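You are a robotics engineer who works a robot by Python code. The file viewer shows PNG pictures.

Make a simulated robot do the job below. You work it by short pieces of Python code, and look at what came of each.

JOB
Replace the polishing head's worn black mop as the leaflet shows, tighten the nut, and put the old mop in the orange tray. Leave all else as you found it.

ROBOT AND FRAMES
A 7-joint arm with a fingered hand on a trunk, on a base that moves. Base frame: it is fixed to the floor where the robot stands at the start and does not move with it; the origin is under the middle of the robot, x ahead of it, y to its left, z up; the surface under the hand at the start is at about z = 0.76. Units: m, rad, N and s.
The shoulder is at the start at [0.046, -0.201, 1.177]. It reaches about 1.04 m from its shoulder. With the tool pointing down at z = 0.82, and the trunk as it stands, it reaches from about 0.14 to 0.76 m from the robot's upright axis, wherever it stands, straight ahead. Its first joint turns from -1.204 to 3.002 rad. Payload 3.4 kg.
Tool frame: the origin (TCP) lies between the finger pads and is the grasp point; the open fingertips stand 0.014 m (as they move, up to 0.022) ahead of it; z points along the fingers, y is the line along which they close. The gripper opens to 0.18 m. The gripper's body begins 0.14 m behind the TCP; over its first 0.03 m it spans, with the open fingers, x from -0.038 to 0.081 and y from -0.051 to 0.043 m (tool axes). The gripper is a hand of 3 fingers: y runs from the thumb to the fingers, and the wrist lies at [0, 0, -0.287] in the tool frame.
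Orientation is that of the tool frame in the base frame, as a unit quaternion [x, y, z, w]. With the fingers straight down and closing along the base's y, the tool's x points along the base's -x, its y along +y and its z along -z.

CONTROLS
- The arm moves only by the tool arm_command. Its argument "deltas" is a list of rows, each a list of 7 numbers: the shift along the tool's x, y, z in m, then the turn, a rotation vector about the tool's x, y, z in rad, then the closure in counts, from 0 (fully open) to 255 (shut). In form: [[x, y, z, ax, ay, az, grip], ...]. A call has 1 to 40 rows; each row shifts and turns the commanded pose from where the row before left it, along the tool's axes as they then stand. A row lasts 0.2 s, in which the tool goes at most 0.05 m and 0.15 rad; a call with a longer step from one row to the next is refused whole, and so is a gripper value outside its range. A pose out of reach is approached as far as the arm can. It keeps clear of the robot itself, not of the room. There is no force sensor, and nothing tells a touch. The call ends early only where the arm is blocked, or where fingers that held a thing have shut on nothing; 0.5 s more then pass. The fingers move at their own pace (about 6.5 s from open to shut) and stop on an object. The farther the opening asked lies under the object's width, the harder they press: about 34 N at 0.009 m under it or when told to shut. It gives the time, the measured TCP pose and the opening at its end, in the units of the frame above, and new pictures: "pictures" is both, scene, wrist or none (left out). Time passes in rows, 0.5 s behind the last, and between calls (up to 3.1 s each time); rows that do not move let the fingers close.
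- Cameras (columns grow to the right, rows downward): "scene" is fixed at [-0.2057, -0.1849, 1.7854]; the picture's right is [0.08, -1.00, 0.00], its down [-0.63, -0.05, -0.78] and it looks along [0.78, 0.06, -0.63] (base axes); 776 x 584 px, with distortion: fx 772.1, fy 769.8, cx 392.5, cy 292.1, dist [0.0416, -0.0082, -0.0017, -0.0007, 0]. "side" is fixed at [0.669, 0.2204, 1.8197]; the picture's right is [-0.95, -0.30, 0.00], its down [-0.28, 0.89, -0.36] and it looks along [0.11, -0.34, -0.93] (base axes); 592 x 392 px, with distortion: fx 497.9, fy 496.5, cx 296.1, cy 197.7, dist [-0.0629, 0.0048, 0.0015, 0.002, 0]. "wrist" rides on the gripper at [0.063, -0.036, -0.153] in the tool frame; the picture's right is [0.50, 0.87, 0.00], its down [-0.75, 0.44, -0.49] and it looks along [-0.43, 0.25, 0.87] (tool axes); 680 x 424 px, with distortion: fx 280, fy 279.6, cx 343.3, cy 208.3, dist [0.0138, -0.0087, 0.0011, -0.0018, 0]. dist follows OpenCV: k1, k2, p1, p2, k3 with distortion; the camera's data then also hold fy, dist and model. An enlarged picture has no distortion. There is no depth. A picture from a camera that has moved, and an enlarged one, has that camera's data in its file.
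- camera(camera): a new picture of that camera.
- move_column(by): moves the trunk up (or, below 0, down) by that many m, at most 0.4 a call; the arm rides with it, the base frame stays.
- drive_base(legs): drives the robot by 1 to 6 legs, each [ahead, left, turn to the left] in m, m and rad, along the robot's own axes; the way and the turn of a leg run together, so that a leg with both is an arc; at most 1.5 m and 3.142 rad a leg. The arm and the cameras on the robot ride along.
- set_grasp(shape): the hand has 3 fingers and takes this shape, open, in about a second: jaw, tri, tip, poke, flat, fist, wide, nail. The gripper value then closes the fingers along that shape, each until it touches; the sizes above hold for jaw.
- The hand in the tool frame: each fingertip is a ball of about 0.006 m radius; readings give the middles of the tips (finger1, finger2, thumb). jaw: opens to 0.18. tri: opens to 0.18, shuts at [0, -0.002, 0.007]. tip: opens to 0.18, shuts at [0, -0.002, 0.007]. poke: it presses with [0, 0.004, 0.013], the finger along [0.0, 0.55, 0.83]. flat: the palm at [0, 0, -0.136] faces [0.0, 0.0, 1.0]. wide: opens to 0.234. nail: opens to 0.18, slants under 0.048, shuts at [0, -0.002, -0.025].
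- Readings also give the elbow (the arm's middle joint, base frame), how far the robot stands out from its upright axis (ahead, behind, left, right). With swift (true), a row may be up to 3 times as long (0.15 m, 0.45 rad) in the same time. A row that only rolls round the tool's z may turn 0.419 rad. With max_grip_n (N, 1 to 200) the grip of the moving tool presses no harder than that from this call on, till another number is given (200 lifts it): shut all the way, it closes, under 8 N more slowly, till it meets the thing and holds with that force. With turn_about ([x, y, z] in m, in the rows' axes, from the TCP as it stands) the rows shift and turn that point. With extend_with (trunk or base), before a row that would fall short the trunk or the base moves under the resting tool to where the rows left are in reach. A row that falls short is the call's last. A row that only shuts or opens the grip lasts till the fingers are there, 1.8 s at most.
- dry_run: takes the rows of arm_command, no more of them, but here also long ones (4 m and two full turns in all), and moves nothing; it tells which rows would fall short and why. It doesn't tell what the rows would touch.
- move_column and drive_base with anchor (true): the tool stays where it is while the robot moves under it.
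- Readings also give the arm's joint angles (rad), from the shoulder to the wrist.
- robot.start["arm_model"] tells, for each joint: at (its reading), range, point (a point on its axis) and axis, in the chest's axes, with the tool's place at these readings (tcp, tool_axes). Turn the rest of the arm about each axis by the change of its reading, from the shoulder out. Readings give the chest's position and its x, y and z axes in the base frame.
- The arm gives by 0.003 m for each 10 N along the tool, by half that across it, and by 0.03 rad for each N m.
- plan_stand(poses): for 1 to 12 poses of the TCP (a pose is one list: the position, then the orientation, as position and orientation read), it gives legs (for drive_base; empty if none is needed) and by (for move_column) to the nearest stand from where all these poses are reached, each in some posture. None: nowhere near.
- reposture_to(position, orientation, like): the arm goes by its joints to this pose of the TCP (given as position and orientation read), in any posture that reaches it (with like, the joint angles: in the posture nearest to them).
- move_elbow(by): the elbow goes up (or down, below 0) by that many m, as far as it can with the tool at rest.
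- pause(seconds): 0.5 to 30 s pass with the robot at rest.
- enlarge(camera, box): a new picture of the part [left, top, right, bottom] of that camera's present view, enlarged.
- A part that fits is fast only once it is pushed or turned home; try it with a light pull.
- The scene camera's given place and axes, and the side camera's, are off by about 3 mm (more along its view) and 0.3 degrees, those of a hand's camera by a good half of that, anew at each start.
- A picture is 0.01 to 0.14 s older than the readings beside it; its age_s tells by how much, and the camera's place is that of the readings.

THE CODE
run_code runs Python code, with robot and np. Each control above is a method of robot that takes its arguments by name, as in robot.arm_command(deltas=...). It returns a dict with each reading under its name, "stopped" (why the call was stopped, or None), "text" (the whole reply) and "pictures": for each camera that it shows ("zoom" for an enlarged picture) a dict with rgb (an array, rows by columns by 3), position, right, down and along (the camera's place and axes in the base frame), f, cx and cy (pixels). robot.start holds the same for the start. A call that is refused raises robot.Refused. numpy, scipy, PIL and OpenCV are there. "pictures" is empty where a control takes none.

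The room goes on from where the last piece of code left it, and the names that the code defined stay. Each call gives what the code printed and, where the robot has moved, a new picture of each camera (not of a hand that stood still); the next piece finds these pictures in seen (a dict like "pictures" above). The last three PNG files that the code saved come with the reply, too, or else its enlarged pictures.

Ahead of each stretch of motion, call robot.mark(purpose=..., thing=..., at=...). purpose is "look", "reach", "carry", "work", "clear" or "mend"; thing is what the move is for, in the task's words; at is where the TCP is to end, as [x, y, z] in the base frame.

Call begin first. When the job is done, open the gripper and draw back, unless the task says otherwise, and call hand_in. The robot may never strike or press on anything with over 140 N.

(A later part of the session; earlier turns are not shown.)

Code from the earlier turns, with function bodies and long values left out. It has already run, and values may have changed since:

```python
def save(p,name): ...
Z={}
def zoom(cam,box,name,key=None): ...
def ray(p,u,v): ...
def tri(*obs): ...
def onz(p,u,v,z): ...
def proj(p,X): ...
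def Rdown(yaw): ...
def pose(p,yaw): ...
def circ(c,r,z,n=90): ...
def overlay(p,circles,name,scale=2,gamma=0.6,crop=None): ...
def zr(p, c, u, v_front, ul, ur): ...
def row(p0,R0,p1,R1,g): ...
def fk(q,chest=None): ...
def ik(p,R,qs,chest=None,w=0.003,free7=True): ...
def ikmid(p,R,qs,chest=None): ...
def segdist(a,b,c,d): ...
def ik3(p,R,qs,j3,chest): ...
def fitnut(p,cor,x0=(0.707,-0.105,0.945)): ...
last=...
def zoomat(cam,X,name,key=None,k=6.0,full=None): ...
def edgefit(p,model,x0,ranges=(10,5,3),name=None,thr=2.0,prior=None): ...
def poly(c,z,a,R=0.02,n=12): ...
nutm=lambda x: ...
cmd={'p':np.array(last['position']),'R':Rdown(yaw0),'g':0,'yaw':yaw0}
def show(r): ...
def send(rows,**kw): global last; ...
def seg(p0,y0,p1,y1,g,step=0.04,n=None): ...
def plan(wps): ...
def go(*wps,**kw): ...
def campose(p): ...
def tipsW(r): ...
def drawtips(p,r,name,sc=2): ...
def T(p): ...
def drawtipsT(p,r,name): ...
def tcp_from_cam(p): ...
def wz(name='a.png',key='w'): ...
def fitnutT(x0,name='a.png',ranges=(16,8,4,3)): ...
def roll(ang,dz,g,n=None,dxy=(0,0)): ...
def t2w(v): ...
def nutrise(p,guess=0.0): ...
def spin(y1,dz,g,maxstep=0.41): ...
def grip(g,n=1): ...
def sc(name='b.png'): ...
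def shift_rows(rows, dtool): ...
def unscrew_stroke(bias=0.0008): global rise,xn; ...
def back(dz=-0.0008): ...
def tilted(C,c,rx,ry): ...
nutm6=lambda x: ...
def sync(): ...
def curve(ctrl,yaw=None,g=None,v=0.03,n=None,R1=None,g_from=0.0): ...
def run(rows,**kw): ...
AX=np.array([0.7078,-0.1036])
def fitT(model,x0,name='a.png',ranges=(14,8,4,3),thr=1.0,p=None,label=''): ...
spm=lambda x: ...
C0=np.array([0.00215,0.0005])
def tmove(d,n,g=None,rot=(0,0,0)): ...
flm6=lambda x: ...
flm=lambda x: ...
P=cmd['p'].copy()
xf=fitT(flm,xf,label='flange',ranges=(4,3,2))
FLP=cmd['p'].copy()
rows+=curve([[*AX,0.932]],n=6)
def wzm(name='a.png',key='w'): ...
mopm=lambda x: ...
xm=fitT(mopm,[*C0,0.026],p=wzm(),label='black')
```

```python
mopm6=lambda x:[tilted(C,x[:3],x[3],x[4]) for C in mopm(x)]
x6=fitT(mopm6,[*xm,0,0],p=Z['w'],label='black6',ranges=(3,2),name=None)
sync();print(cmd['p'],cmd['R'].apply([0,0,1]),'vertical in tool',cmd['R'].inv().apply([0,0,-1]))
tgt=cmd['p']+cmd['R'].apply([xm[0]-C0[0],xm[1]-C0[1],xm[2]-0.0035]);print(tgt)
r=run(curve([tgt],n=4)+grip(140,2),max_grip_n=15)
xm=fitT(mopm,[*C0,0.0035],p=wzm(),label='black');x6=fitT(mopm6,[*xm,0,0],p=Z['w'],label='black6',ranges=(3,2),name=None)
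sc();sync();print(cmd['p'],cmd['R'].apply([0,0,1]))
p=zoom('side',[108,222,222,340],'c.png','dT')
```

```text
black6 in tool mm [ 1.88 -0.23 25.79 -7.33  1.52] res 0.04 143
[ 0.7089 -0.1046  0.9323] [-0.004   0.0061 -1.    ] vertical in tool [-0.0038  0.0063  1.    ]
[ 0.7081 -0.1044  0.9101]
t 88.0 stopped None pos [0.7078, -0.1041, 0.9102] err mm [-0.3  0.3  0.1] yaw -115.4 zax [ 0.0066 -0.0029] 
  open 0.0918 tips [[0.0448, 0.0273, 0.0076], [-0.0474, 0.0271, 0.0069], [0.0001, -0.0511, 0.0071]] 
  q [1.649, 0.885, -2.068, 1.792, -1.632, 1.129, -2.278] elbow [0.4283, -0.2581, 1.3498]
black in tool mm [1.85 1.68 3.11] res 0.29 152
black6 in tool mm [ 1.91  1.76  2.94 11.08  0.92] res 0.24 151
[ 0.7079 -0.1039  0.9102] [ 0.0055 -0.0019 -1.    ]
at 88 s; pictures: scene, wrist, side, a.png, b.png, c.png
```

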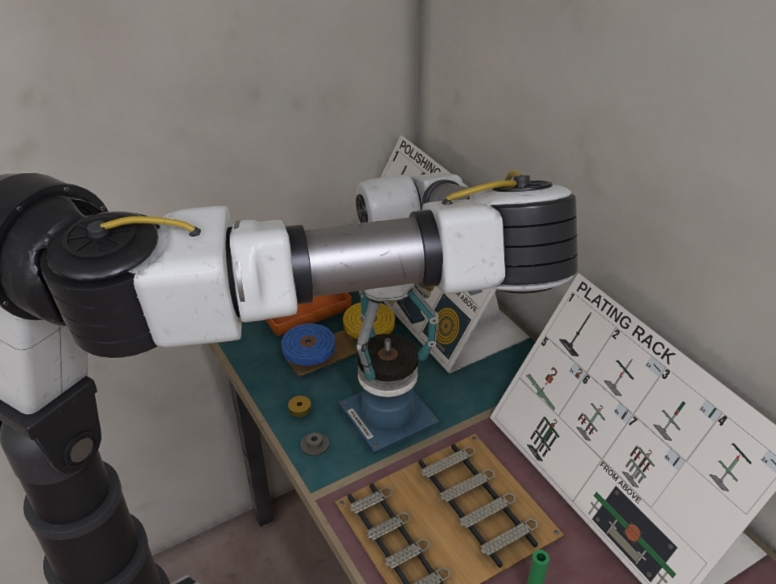

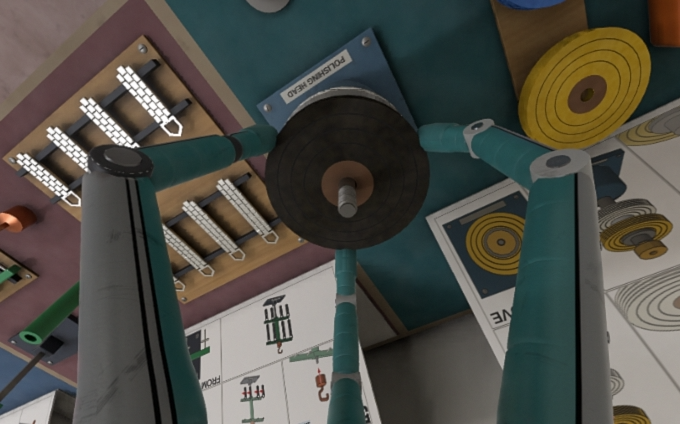

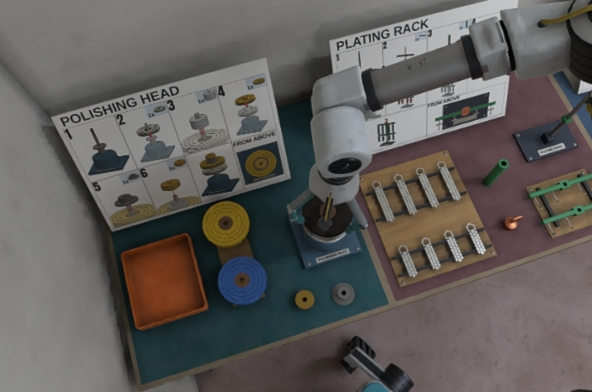

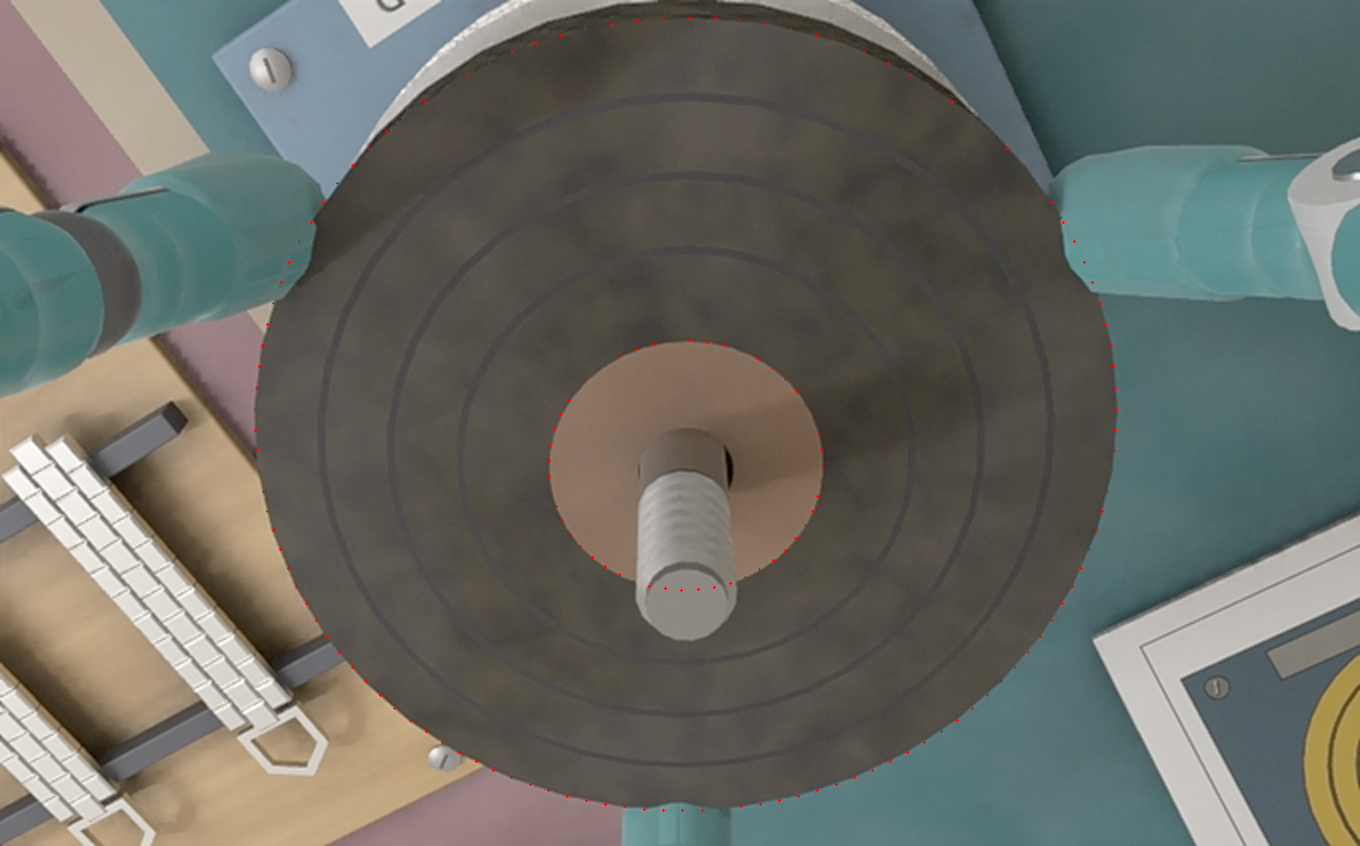

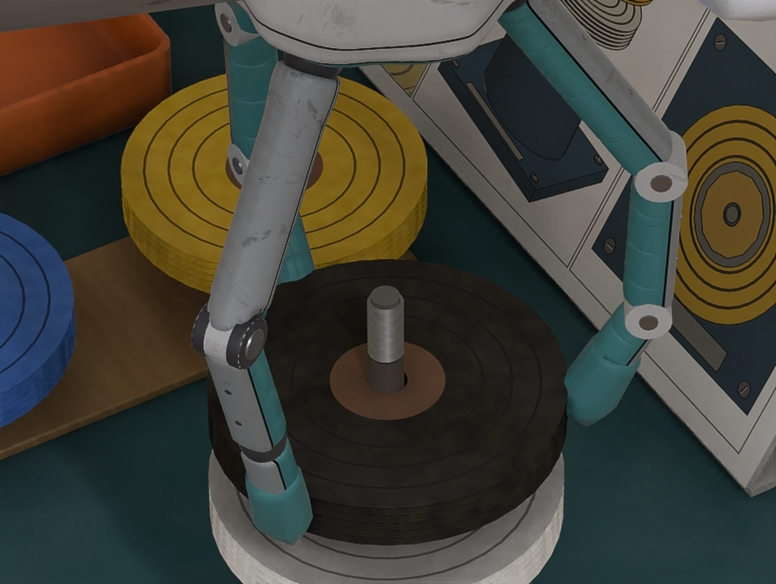

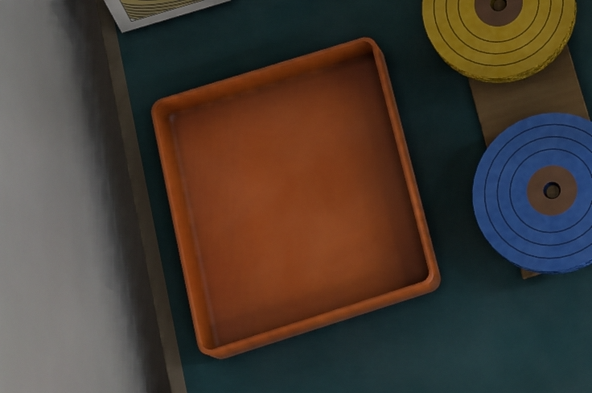

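```python
ev=np.array([0.8192,0.5736,0]);nv=np.array([-0.5736,0.8192,0]);O=np.array([0.531,0.003,0])
en=lambda P:(round(float((P-O)@ev),4),round(float((P-O)@nv),4))
p=Z['dT']
for nme,uvs in [('near e',[(382,65),(430,265)]),('far e',[(162,120),(205,335)]),('back n',[(175,100),(355,47)]),('front n',[(225,345),(415,284)])]:
    print(nme,[en(onz(p,*uv,0.797)) for uv in uvs])
print('head by side',en(np.array([0.7077,-0.1051,0])),'by tcp',en(np.array([*AX,0])))
print('yellow',en(np.array([0.9129,-0.0508,0])),'blue',en(np.array([0.8376,0.0547,0])))
sv=dict(cmd)
for e_c,n_c in [(0.428,-0.184),(0.428,-0.18)]:
    P=O+ev*e_c+nv*n_c;cmd.update(sv)
    rows=curve([cmd['p']+[0,0,0.07]],n=3)+curve([[P[0],P[1],0.99],[P[0],P[1],0.83]])+curve([[P[0],P[1],0.78]],n=5)
    print(P,len(rows),robot.dry_run(deltas=rows)['text'])
    print(ikmid(np.array([P[0],P[1],0.78]),Rdown(cmd['yaw']),np.array(last['joint angles']),last))
cmd.update(sv)
```

```text
near e [(0.366, -0.2481), (0.3667, -0.1128)]
far e [(0.5095, -0.2547), (0.5086, -0.1128)]
back n [(0.4991, -0.2653), (0.3801, -0.2653)]
front n [(0.498, -0.1032), (0.3783, -0.1042)]
head by side (0.0827, -0.1899) by tcp (0.0837, -0.1887)
yellow (0.282, -0.2631) blue (0.2808, -0.1335)
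[0.9872 0.0978 0.    ] 28 every row is in reach
fingertips at the last pose, as now bent (base frame): [[1.03, 0.127, 0.772], [0.991, 0.044, 0.772], [0.94, 0.12, 0.772]]
(array([ 1.1627, -0.0984, -1.5949,  0.5029, -1.7932,  1.2223, -2.5451]), np.float64(6.856744020275151e-05))
[0.9849 0.101  0.    ] 28 every row is in reach
fingertips at the last pose, as now bent (base frame): [[1.028, 0.131, 0.772], [0.989, 0.047, 0.772], [0.938, 0.123, 0.772]]
(array([ 1.163 , -0.0919, -1.601 ,  0.5256, -1.7937,  1.223 , -2.5276]), np.float64(6.109041353934503e-05))
at 88 s; pictures: scene, wrist, side
```

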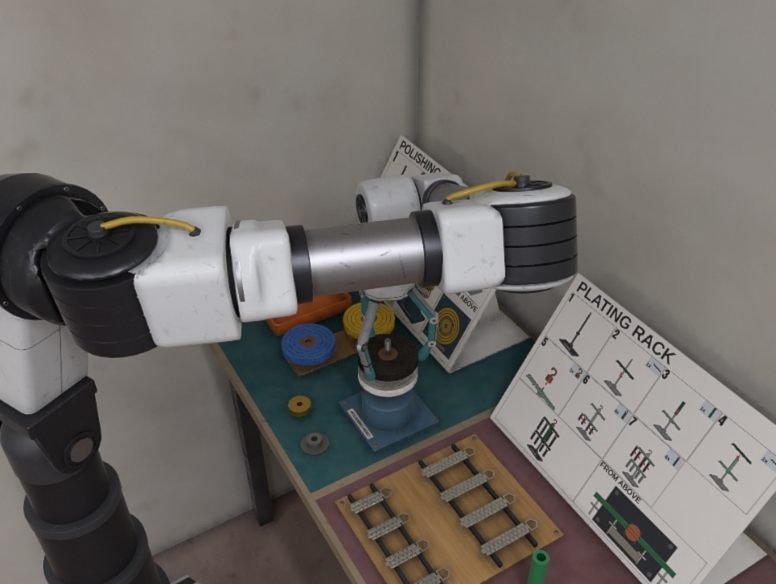

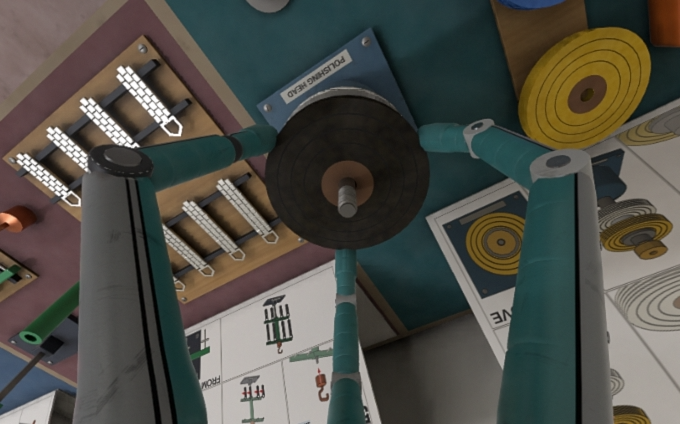

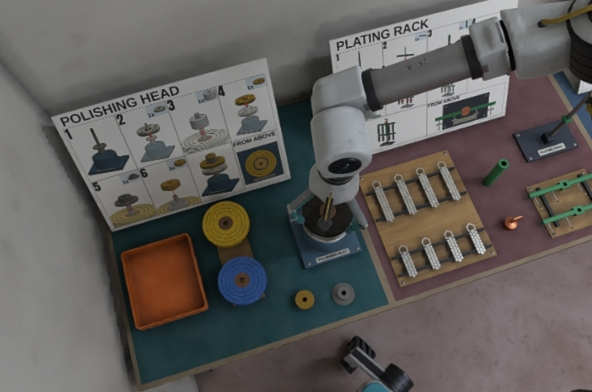

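```python
PT=O+ev*0.4225+nv*(-0.1835)
robot.mark(purpose='carry',thing='worn black mop: to the orange tray',at=[float(PT[0]),float(PT[1]),0.782])
P=cmd['p'].copy()
r=run(curve([P+[-0.0003,-0.0001,0.06]],n=10))
x1=fitT(mopm6,x6,p=wzm(),label='black6',ranges=(8,4,2),name='c.png')
if not r['stopped'] and abs(x1[2]-x6[2])<0.002:
    sync();P=cmd['p'].copy()
    r=run(curve([P+[0.03,0.025,0.012],[PT[0]-0.03,PT[1]-0.02,0.98],[PT[0],PT[1],0.92],[PT[0],PT[1],0.825]],yaw=np.radians(245),v=0.035))
    x1=fitT(mopm6,x6,p=wzm(),label='black6',ranges=(8,4,2),name=None)
    p=zoom('wrist',[176,70,516,282],'a.png','wT')
    p=zoom('side',[108,222,222,340],'b.png','dT2')
```

```text
t 90.6 stopped None pos [0.7074, -0.104, 0.9698] err mm [-0.2 -0.  -0.4] yaw -115.4 zax [-0.0045 -0.0004] 
  open 0.0917 tips [[0.0451, 0.0271, 0.0072], [-0.0468, 0.028, 0.0073], [0.0001, -0.0511, 0.0071]] 
  q [1.756, 0.915, -2.044, 1.838, -1.553, 1.229, -2.293] elbow [0.4106, -0.2596, 1.3794]
black6 in tool mm [ 1.97  1.82  2.91 11.15  1.91] res 0.22 155
t 94.4 stopped None pos [0.9833, 0.0963, 0.8254] err mm [0.9 1.3 0.4] yaw -114.7 zax [0. 0.] 
  open 0.0917 tips [[0.0451, 0.0271, 0.0072], [-0.0468, 0.028, 0.0073], [0.0001, -0.0511, 0.0071]] 
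  q [1.344, -0.037, -1.929, 0.703, -1.459, 1.168, -2.44] elbow [0.6707, -0.0211, 1.2501]
black6 in tool mm [ 1.95  1.84  2.95 11.29  0.35] res 0.2 156
at 94 s; pictures: scene, wrist, side, c.png, a.png, b.png
```

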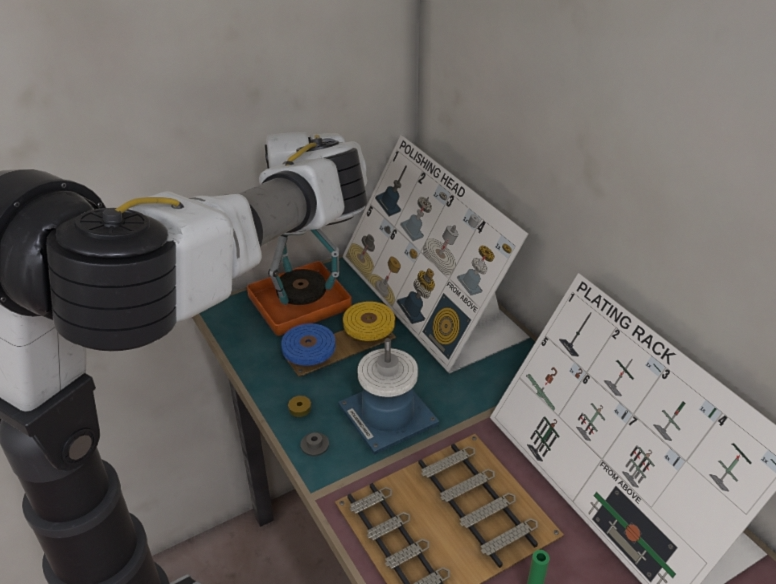

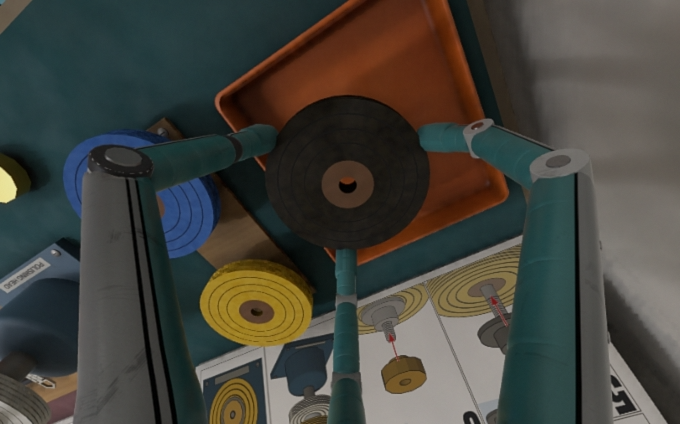

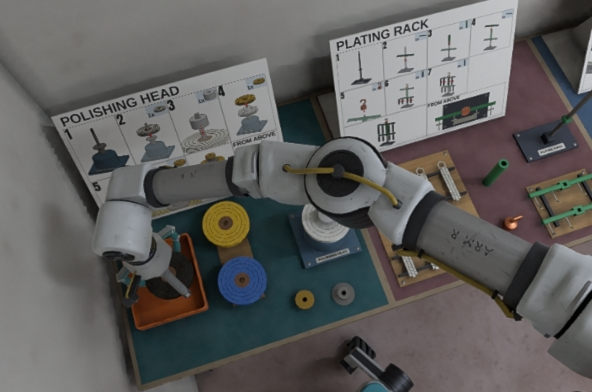

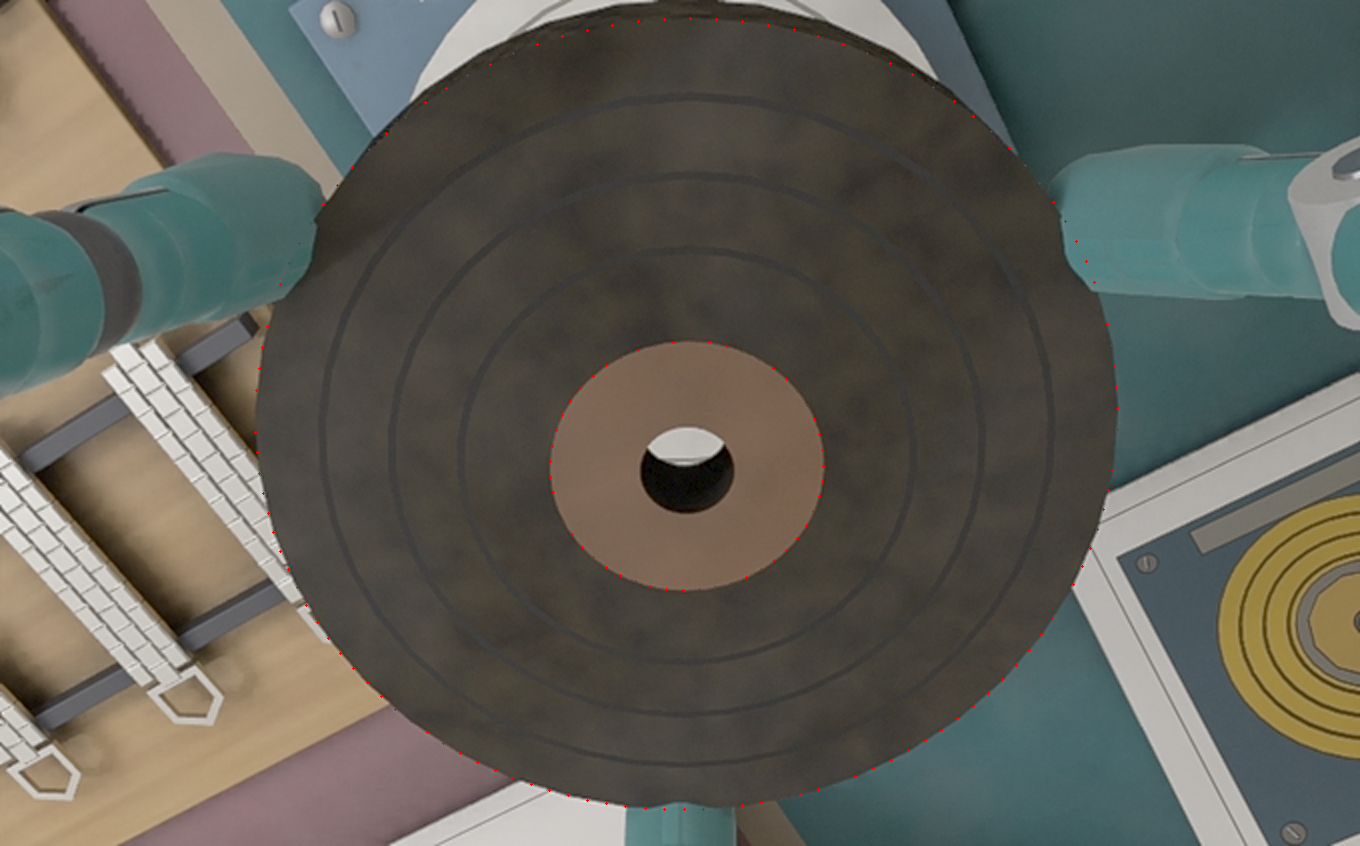

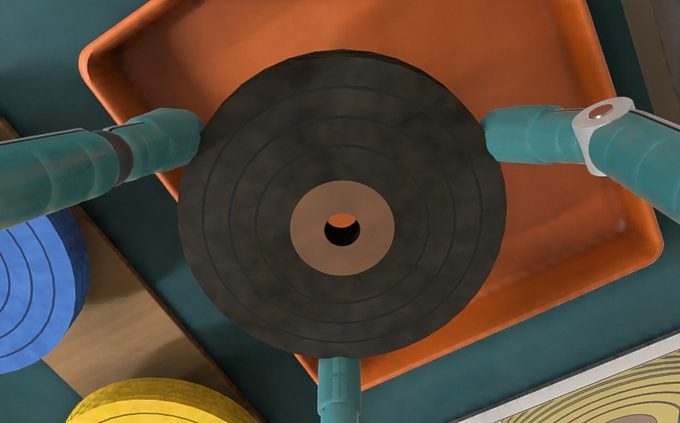

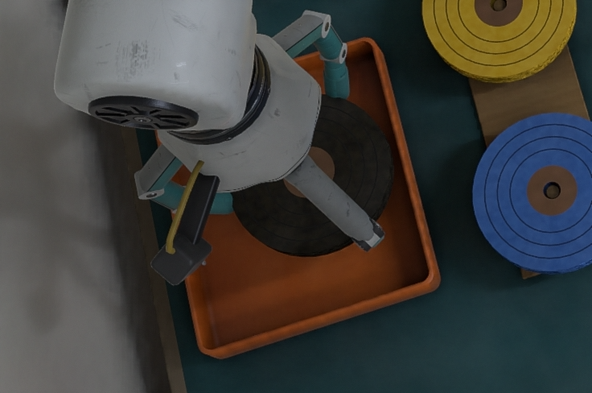

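```python
w=sync();p=T(Z['wT'])
for nme,uvs in [('near e',[(81,76),(175,200)]),('front n',[(90,46),(150,2)]),('far e',[(590,5),(660,235)]),('back n',[(365,389),(650,265)])]:
    o=[cmd['R'].apply(onz(p,*uv,0.034)-[*C0,0]) for uv in uvs];print(nme,[(round(a@ev,4),round(a@nv,4)) for a in o])
p=zoom('wrist',[180,255,340,355],'a.png','wy')
g0=cmd['R'].inv().apply(np.array([0.9125,-0.0495,0.804])-cmd['p'])+[*C0,0]
g0=onz(T(p),*proj(T(p),onz(T(w),256,311,g0[2]))[0],g0[2])
xy=fitT(mopm,g0,p=p,label='yellow',ranges=(8,5,3))
YP=cmd['p']+cmd['R'].apply(xy-[*C0,0]);print('yellow top',YP)
p=zoom('scene',[323,310,453,408],'b.png','sSp')
```

```text
near e [(np.float64(-0.052), np.float64(0.0745)), (np.float64(-0.0521), np.float64(0.0258))]
front n [(np.float64(-0.0434), np.float64(0.0799)), (np.float64(-0.0193), np.float64(0.0803))]
far e [(np.float64(0.0953), np.float64(0.0137)), (np.float64(0.0947), np.float64(-0.0741))]
back n [(np.float64(-0.0346), np.float64(-0.085)), (np.float64(0.0883), np.float64(-0.0849))]
yellow in tool mm [-157.38   -0.43   23.75] res 0.21 167
yellow top [ 0.9147 -0.0493  0.802 ]
at 94 s; pictures: a.png, b.png
```

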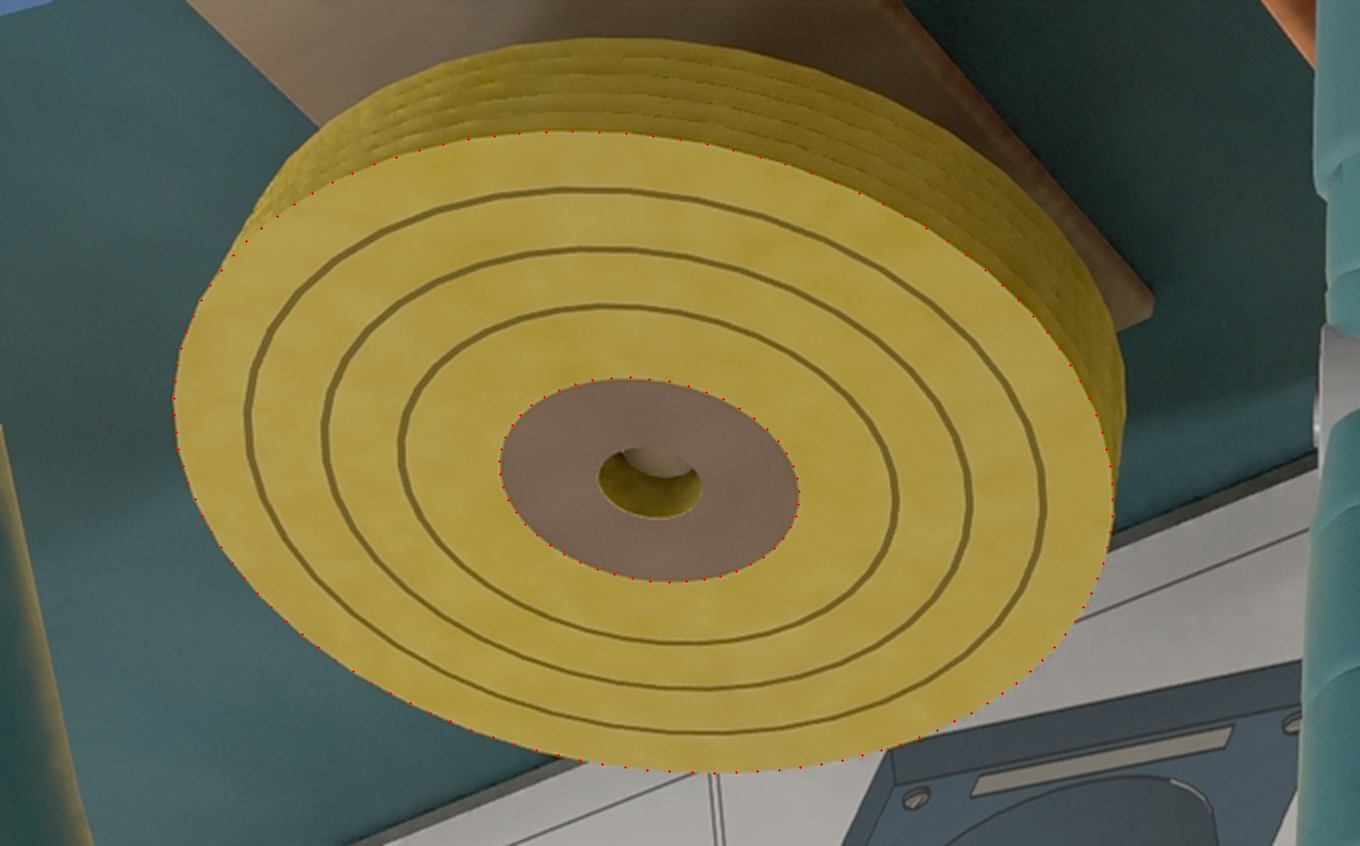

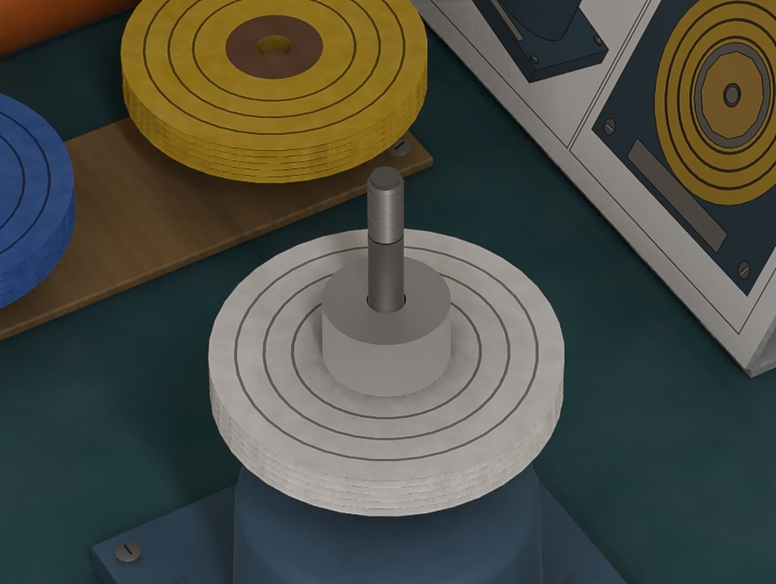

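```python
P=cmd['p']+0.0048*ev-0.0038*nv
r=run(curve([[P[0],P[1],0.815],[P[0],P[1],0.80],[P[0],P[1],0.7795]],n=8))
x1=fitT(mopm6,x6,p=wzm(),label='black6',ranges=(8,4,2),name=None)
if r and not r['stopped'] and np.abs(x1[:3]-x6[:3]).max()<0.002:
    robot.mark(purpose='clear',thing='worn black mop',at=list(map(float,cmd['p'])))
    r=run(grip(103))
    x1=fitT(mopm6,x6,p=wzm(),label='black6',ranges=(14,8,4,2),name=None)
p=zoom('wrist',[150,30,550,330],'a.png','wT')
p=zoom('side',[108,222,222,340],'b.png','dT2');p=zoom('scene',[235,245,365,343],'c.png')
```

```text
t 96.5 stopped None pos [0.9888, 0.0977, 0.7801] err mm [0.2 2.9 0.6] yaw -114.9 zax [ 0.0028 -0.0006] 
  open 0.0917 tips [[0.0451, 0.0271, 0.0072], [-0.0468, 0.028, 0.0073], [0.0001, -0.0511, 0.0071]] 
  q [1.244, -0.12, -1.929, 0.494, -1.456, 1.129, -2.55] elbow [0.6716, 0.0121, 1.2147]
black6 in tool mm [1.93 1.79 2.8  9.23 0.5 ] res 0.2 160
t 97.7 stopped None pos [0.9887, 0.0977, 0.7796] err mm [0.1 2.9 0.1] yaw -114.8 zax [0.0017 0.0011] 
  open 0.1071 tips [[0.0518, 0.0301, 0.0066], [-0.0522, 0.0303, 0.007], [-0.0001, -0.0611, 0.0073]] 
  q [1.243, -0.12, -1.929, 0.492, -1.456, 1.129, -2.552] elbow [0.6737, 0.0174, 1.2146]
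black6 in tool mm [2.03 1.74 2.67 1.08 1.95] res 0.07 167
at 98 s; pictures: scene, wrist, side, a.png, b.png, c.png
```

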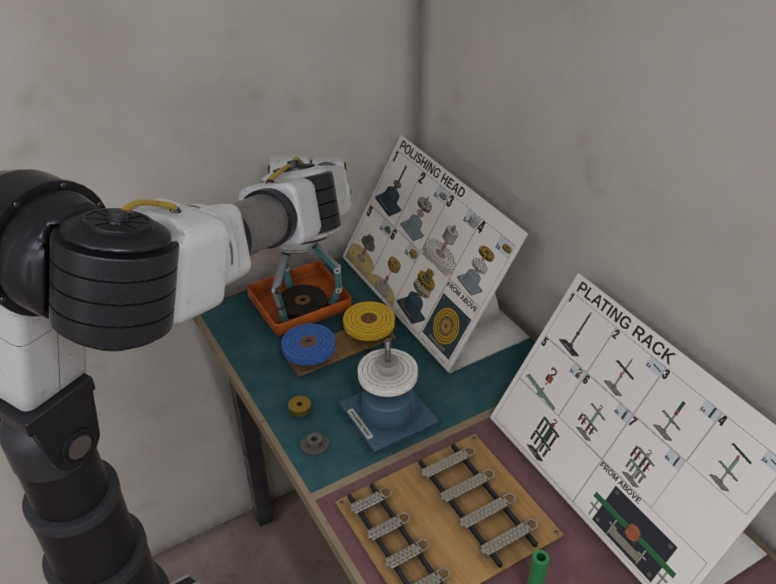

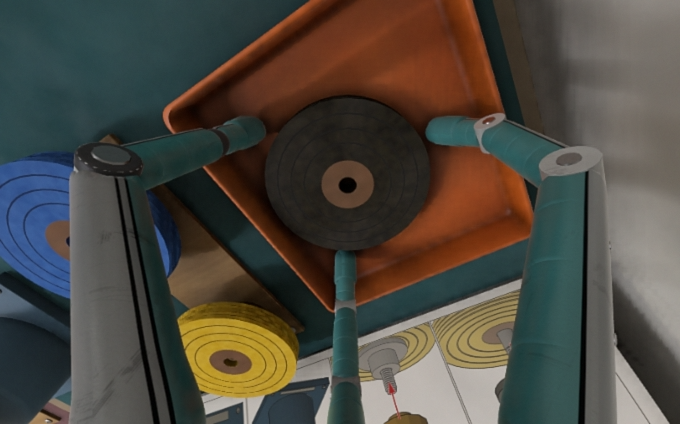

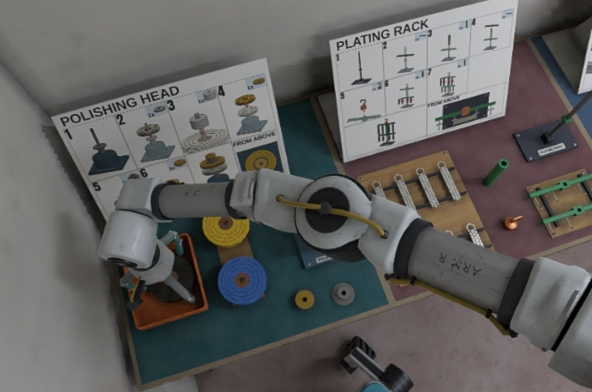

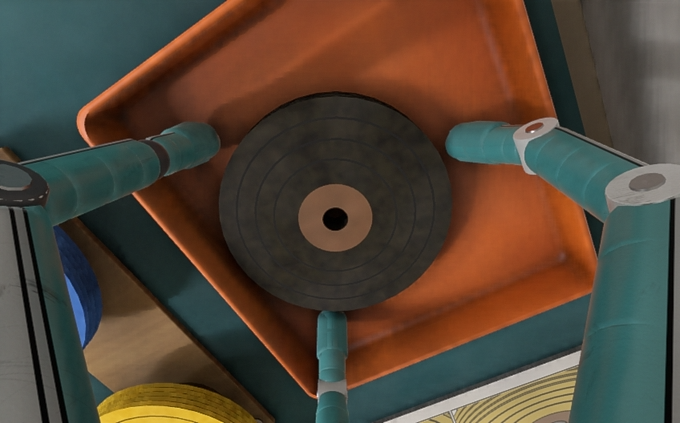

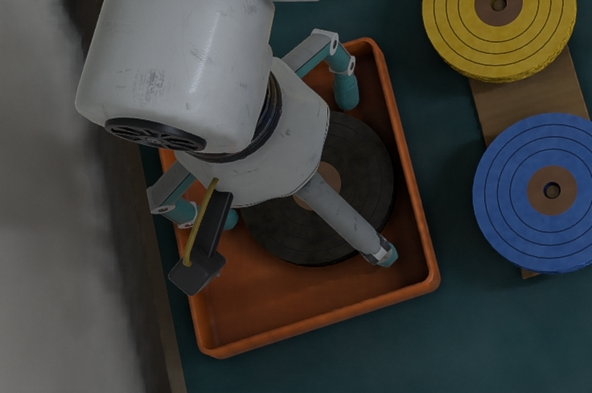

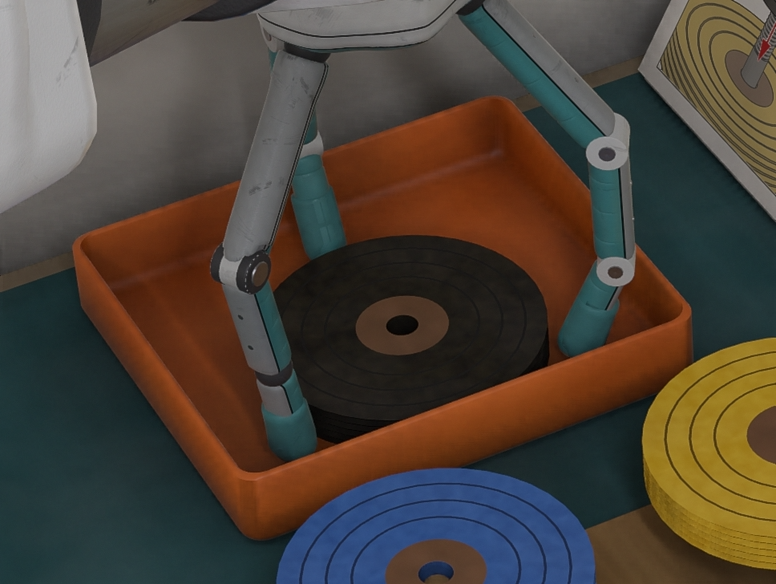

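```python
sync();P=cmd['p'].copy();Y=np.array([0.914,-0.049])
robot.mark(purpose='reach',thing='new yellow mop',at=[Y[0],Y[1],0.805])
rows=curve([P+[0,0,0.035]],n=3)
rows+=curve([P+[0,0,0.10],[*Y,0.89],[*Y,0.826]],yaw=np.radians(250),g=91,v=0.035)
r=run(rows)
xy=fitT(mopm,[*C0,0.024],p=wzm(),label='yellow');y6=fitT(mopm6,[*xy,0,0],p=Z['w'],label='yellow6',ranges=(3,2))
sync();print(cmd['p'],'vertical in tool',cmd['R'].inv().apply([0,0,-1]))
p=zoom('scene',[305,255,435,353],'b.png');p=zoom('side',[160,170,310,270],'c.png')
```

```text
t 100.5 stopped None pos [0.9145, -0.0509, 0.8267] err mm [ 0.5 -1.9  0.7] yaw -110.1 zax [0.0016 0.0011] 
  open 0.1145 tips [[0.0551, 0.0322, 0.0073], [-0.0554, 0.0315, 0.0066], [-0.0007, -0.064, 0.0071]] 
  q [1.401, 0.319, -1.96, 0.99, -1.468, 1.108, -2.601] elbow [0.6043, -0.1409, 1.2714]
yellow in tool mm [ 4.12  0.52 24.03] res 0.24 152
yellow6 in tool mm [ 4.1   0.53 23.96  1.67  2.81] res 0.23 151
[ 0.9143 -0.0513  0.8268] vertical in tool [-0.0017 -0.001   1.    ]
at 100 s; pictures: scene, wrist, side, a.png, b.png, c.png
```

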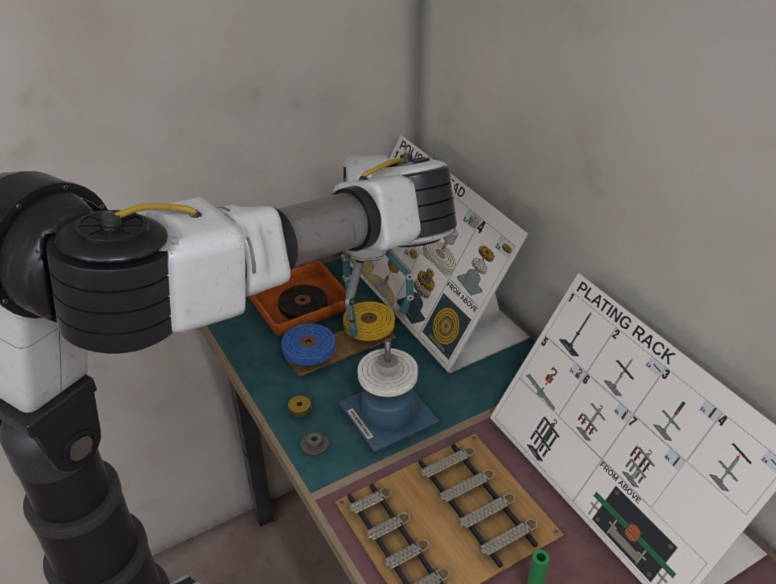

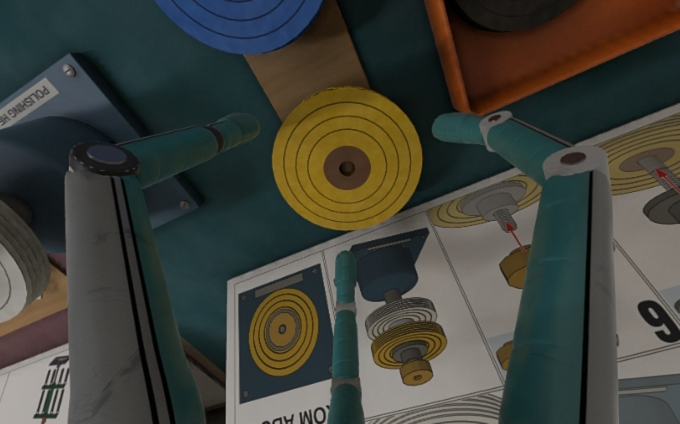

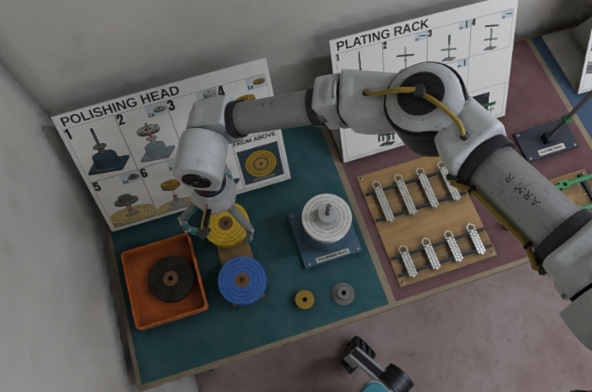

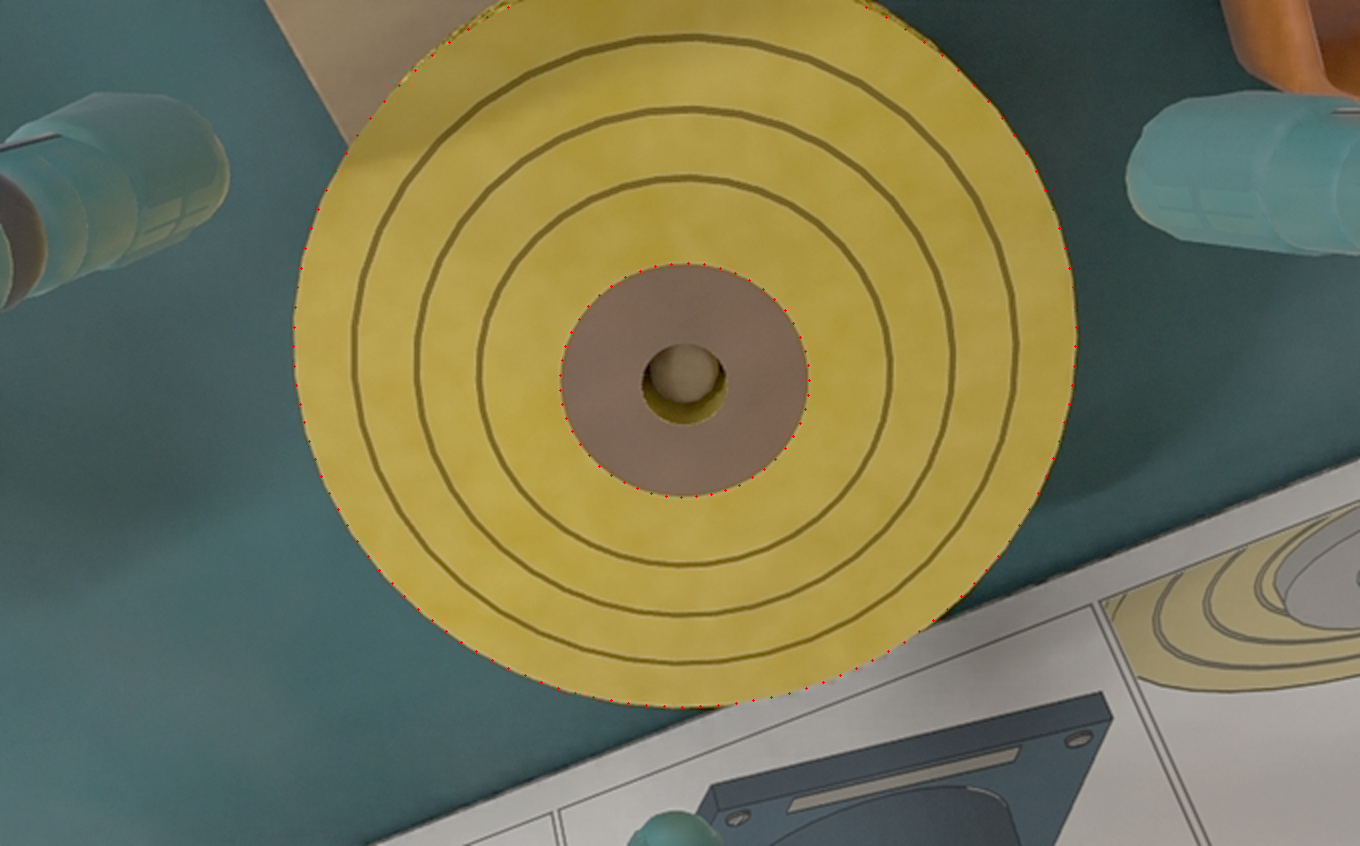

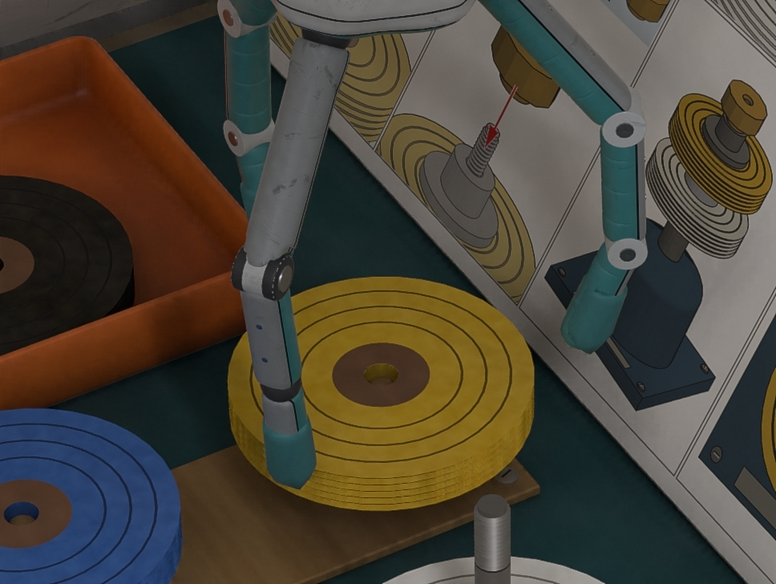

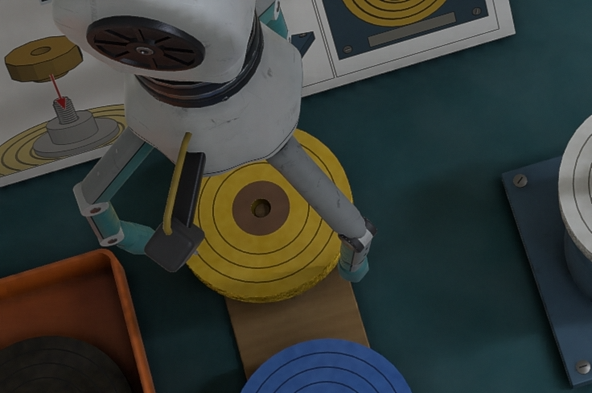

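```python
r=run(tmove([0.0021,-0.0006,0.0213],4)+grip(140,2),max_grip_n=15)
y6=fitT(mopm6,[0.002,0.0015,0.0027,0.005,0],p=wzm(),label='yellow6')
if not r['stopped'] and 0.085<r['opening']<0.101:
    robot.mark(purpose='carry',thing='new yellow mop: onto the spindle',at=[AX[0],AX[1],0.91])
    sync();r=run(curve([cmd['p']+[0,0,0.03]],n=5))
    y6=fitT(mopm6,y6,p=wzm(),label='yellow6',ranges=(8,4,2))
sync();print(cmd['p'],'vertical in tool',cmd['R'].inv().apply([0,0,-1]))
p=zoom('scene',[305,255,435,353],'b.png');p=zoom('side',[278,180,377,246],'c.png','dSp')
```

```text
t 102.8 stopped None pos [0.9143, -0.0485, 0.8051] err mm [-0.1  0.6 -0.4] yaw -110.1 zax [0.0044 0.0007] 
  open 0.091 tips [[0.0459, 0.0271, 0.0066], [-0.0472, 0.0278, 0.0065], [-0.0006, -0.0498, 0.0071]] 
  q [1.365, 0.298, -1.962, 0.948, -1.475, 1.084, -2.613] elbow [0.6031, -0.1335, 1.2594]
yellow6 in tool mm [2.15 2.26 2.72 4.58 2.23] res 0.25 155
t 104.3 stopped None pos [0.9146, -0.0483, 0.8366] err mm [0.8 0.1 1.7] yaw -110.1 zax [0.0044 0.0007] 
  open 0.091 tips [[0.0459, 0.0271, 0.0066], [-0.0472, 0.0278, 0.0065], [-0.0006, -0.0498, 0.0071]] 
  q [1.415, 0.326, -1.955, 1.018, -1.475, 1.119, -2.581] elbow [0.6014, -0.1387, 1.2798]
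yellow6 in tool mm [2.13 2.2  2.72 3.8  3.67] res 0.24 155
[ 0.9139 -0.0489  0.836 ] vertical in tool [-0.0017 -0.0036  1.    ]
at 104 s; pictures: scene, wrist, side, a.png, b.png, c.png
```

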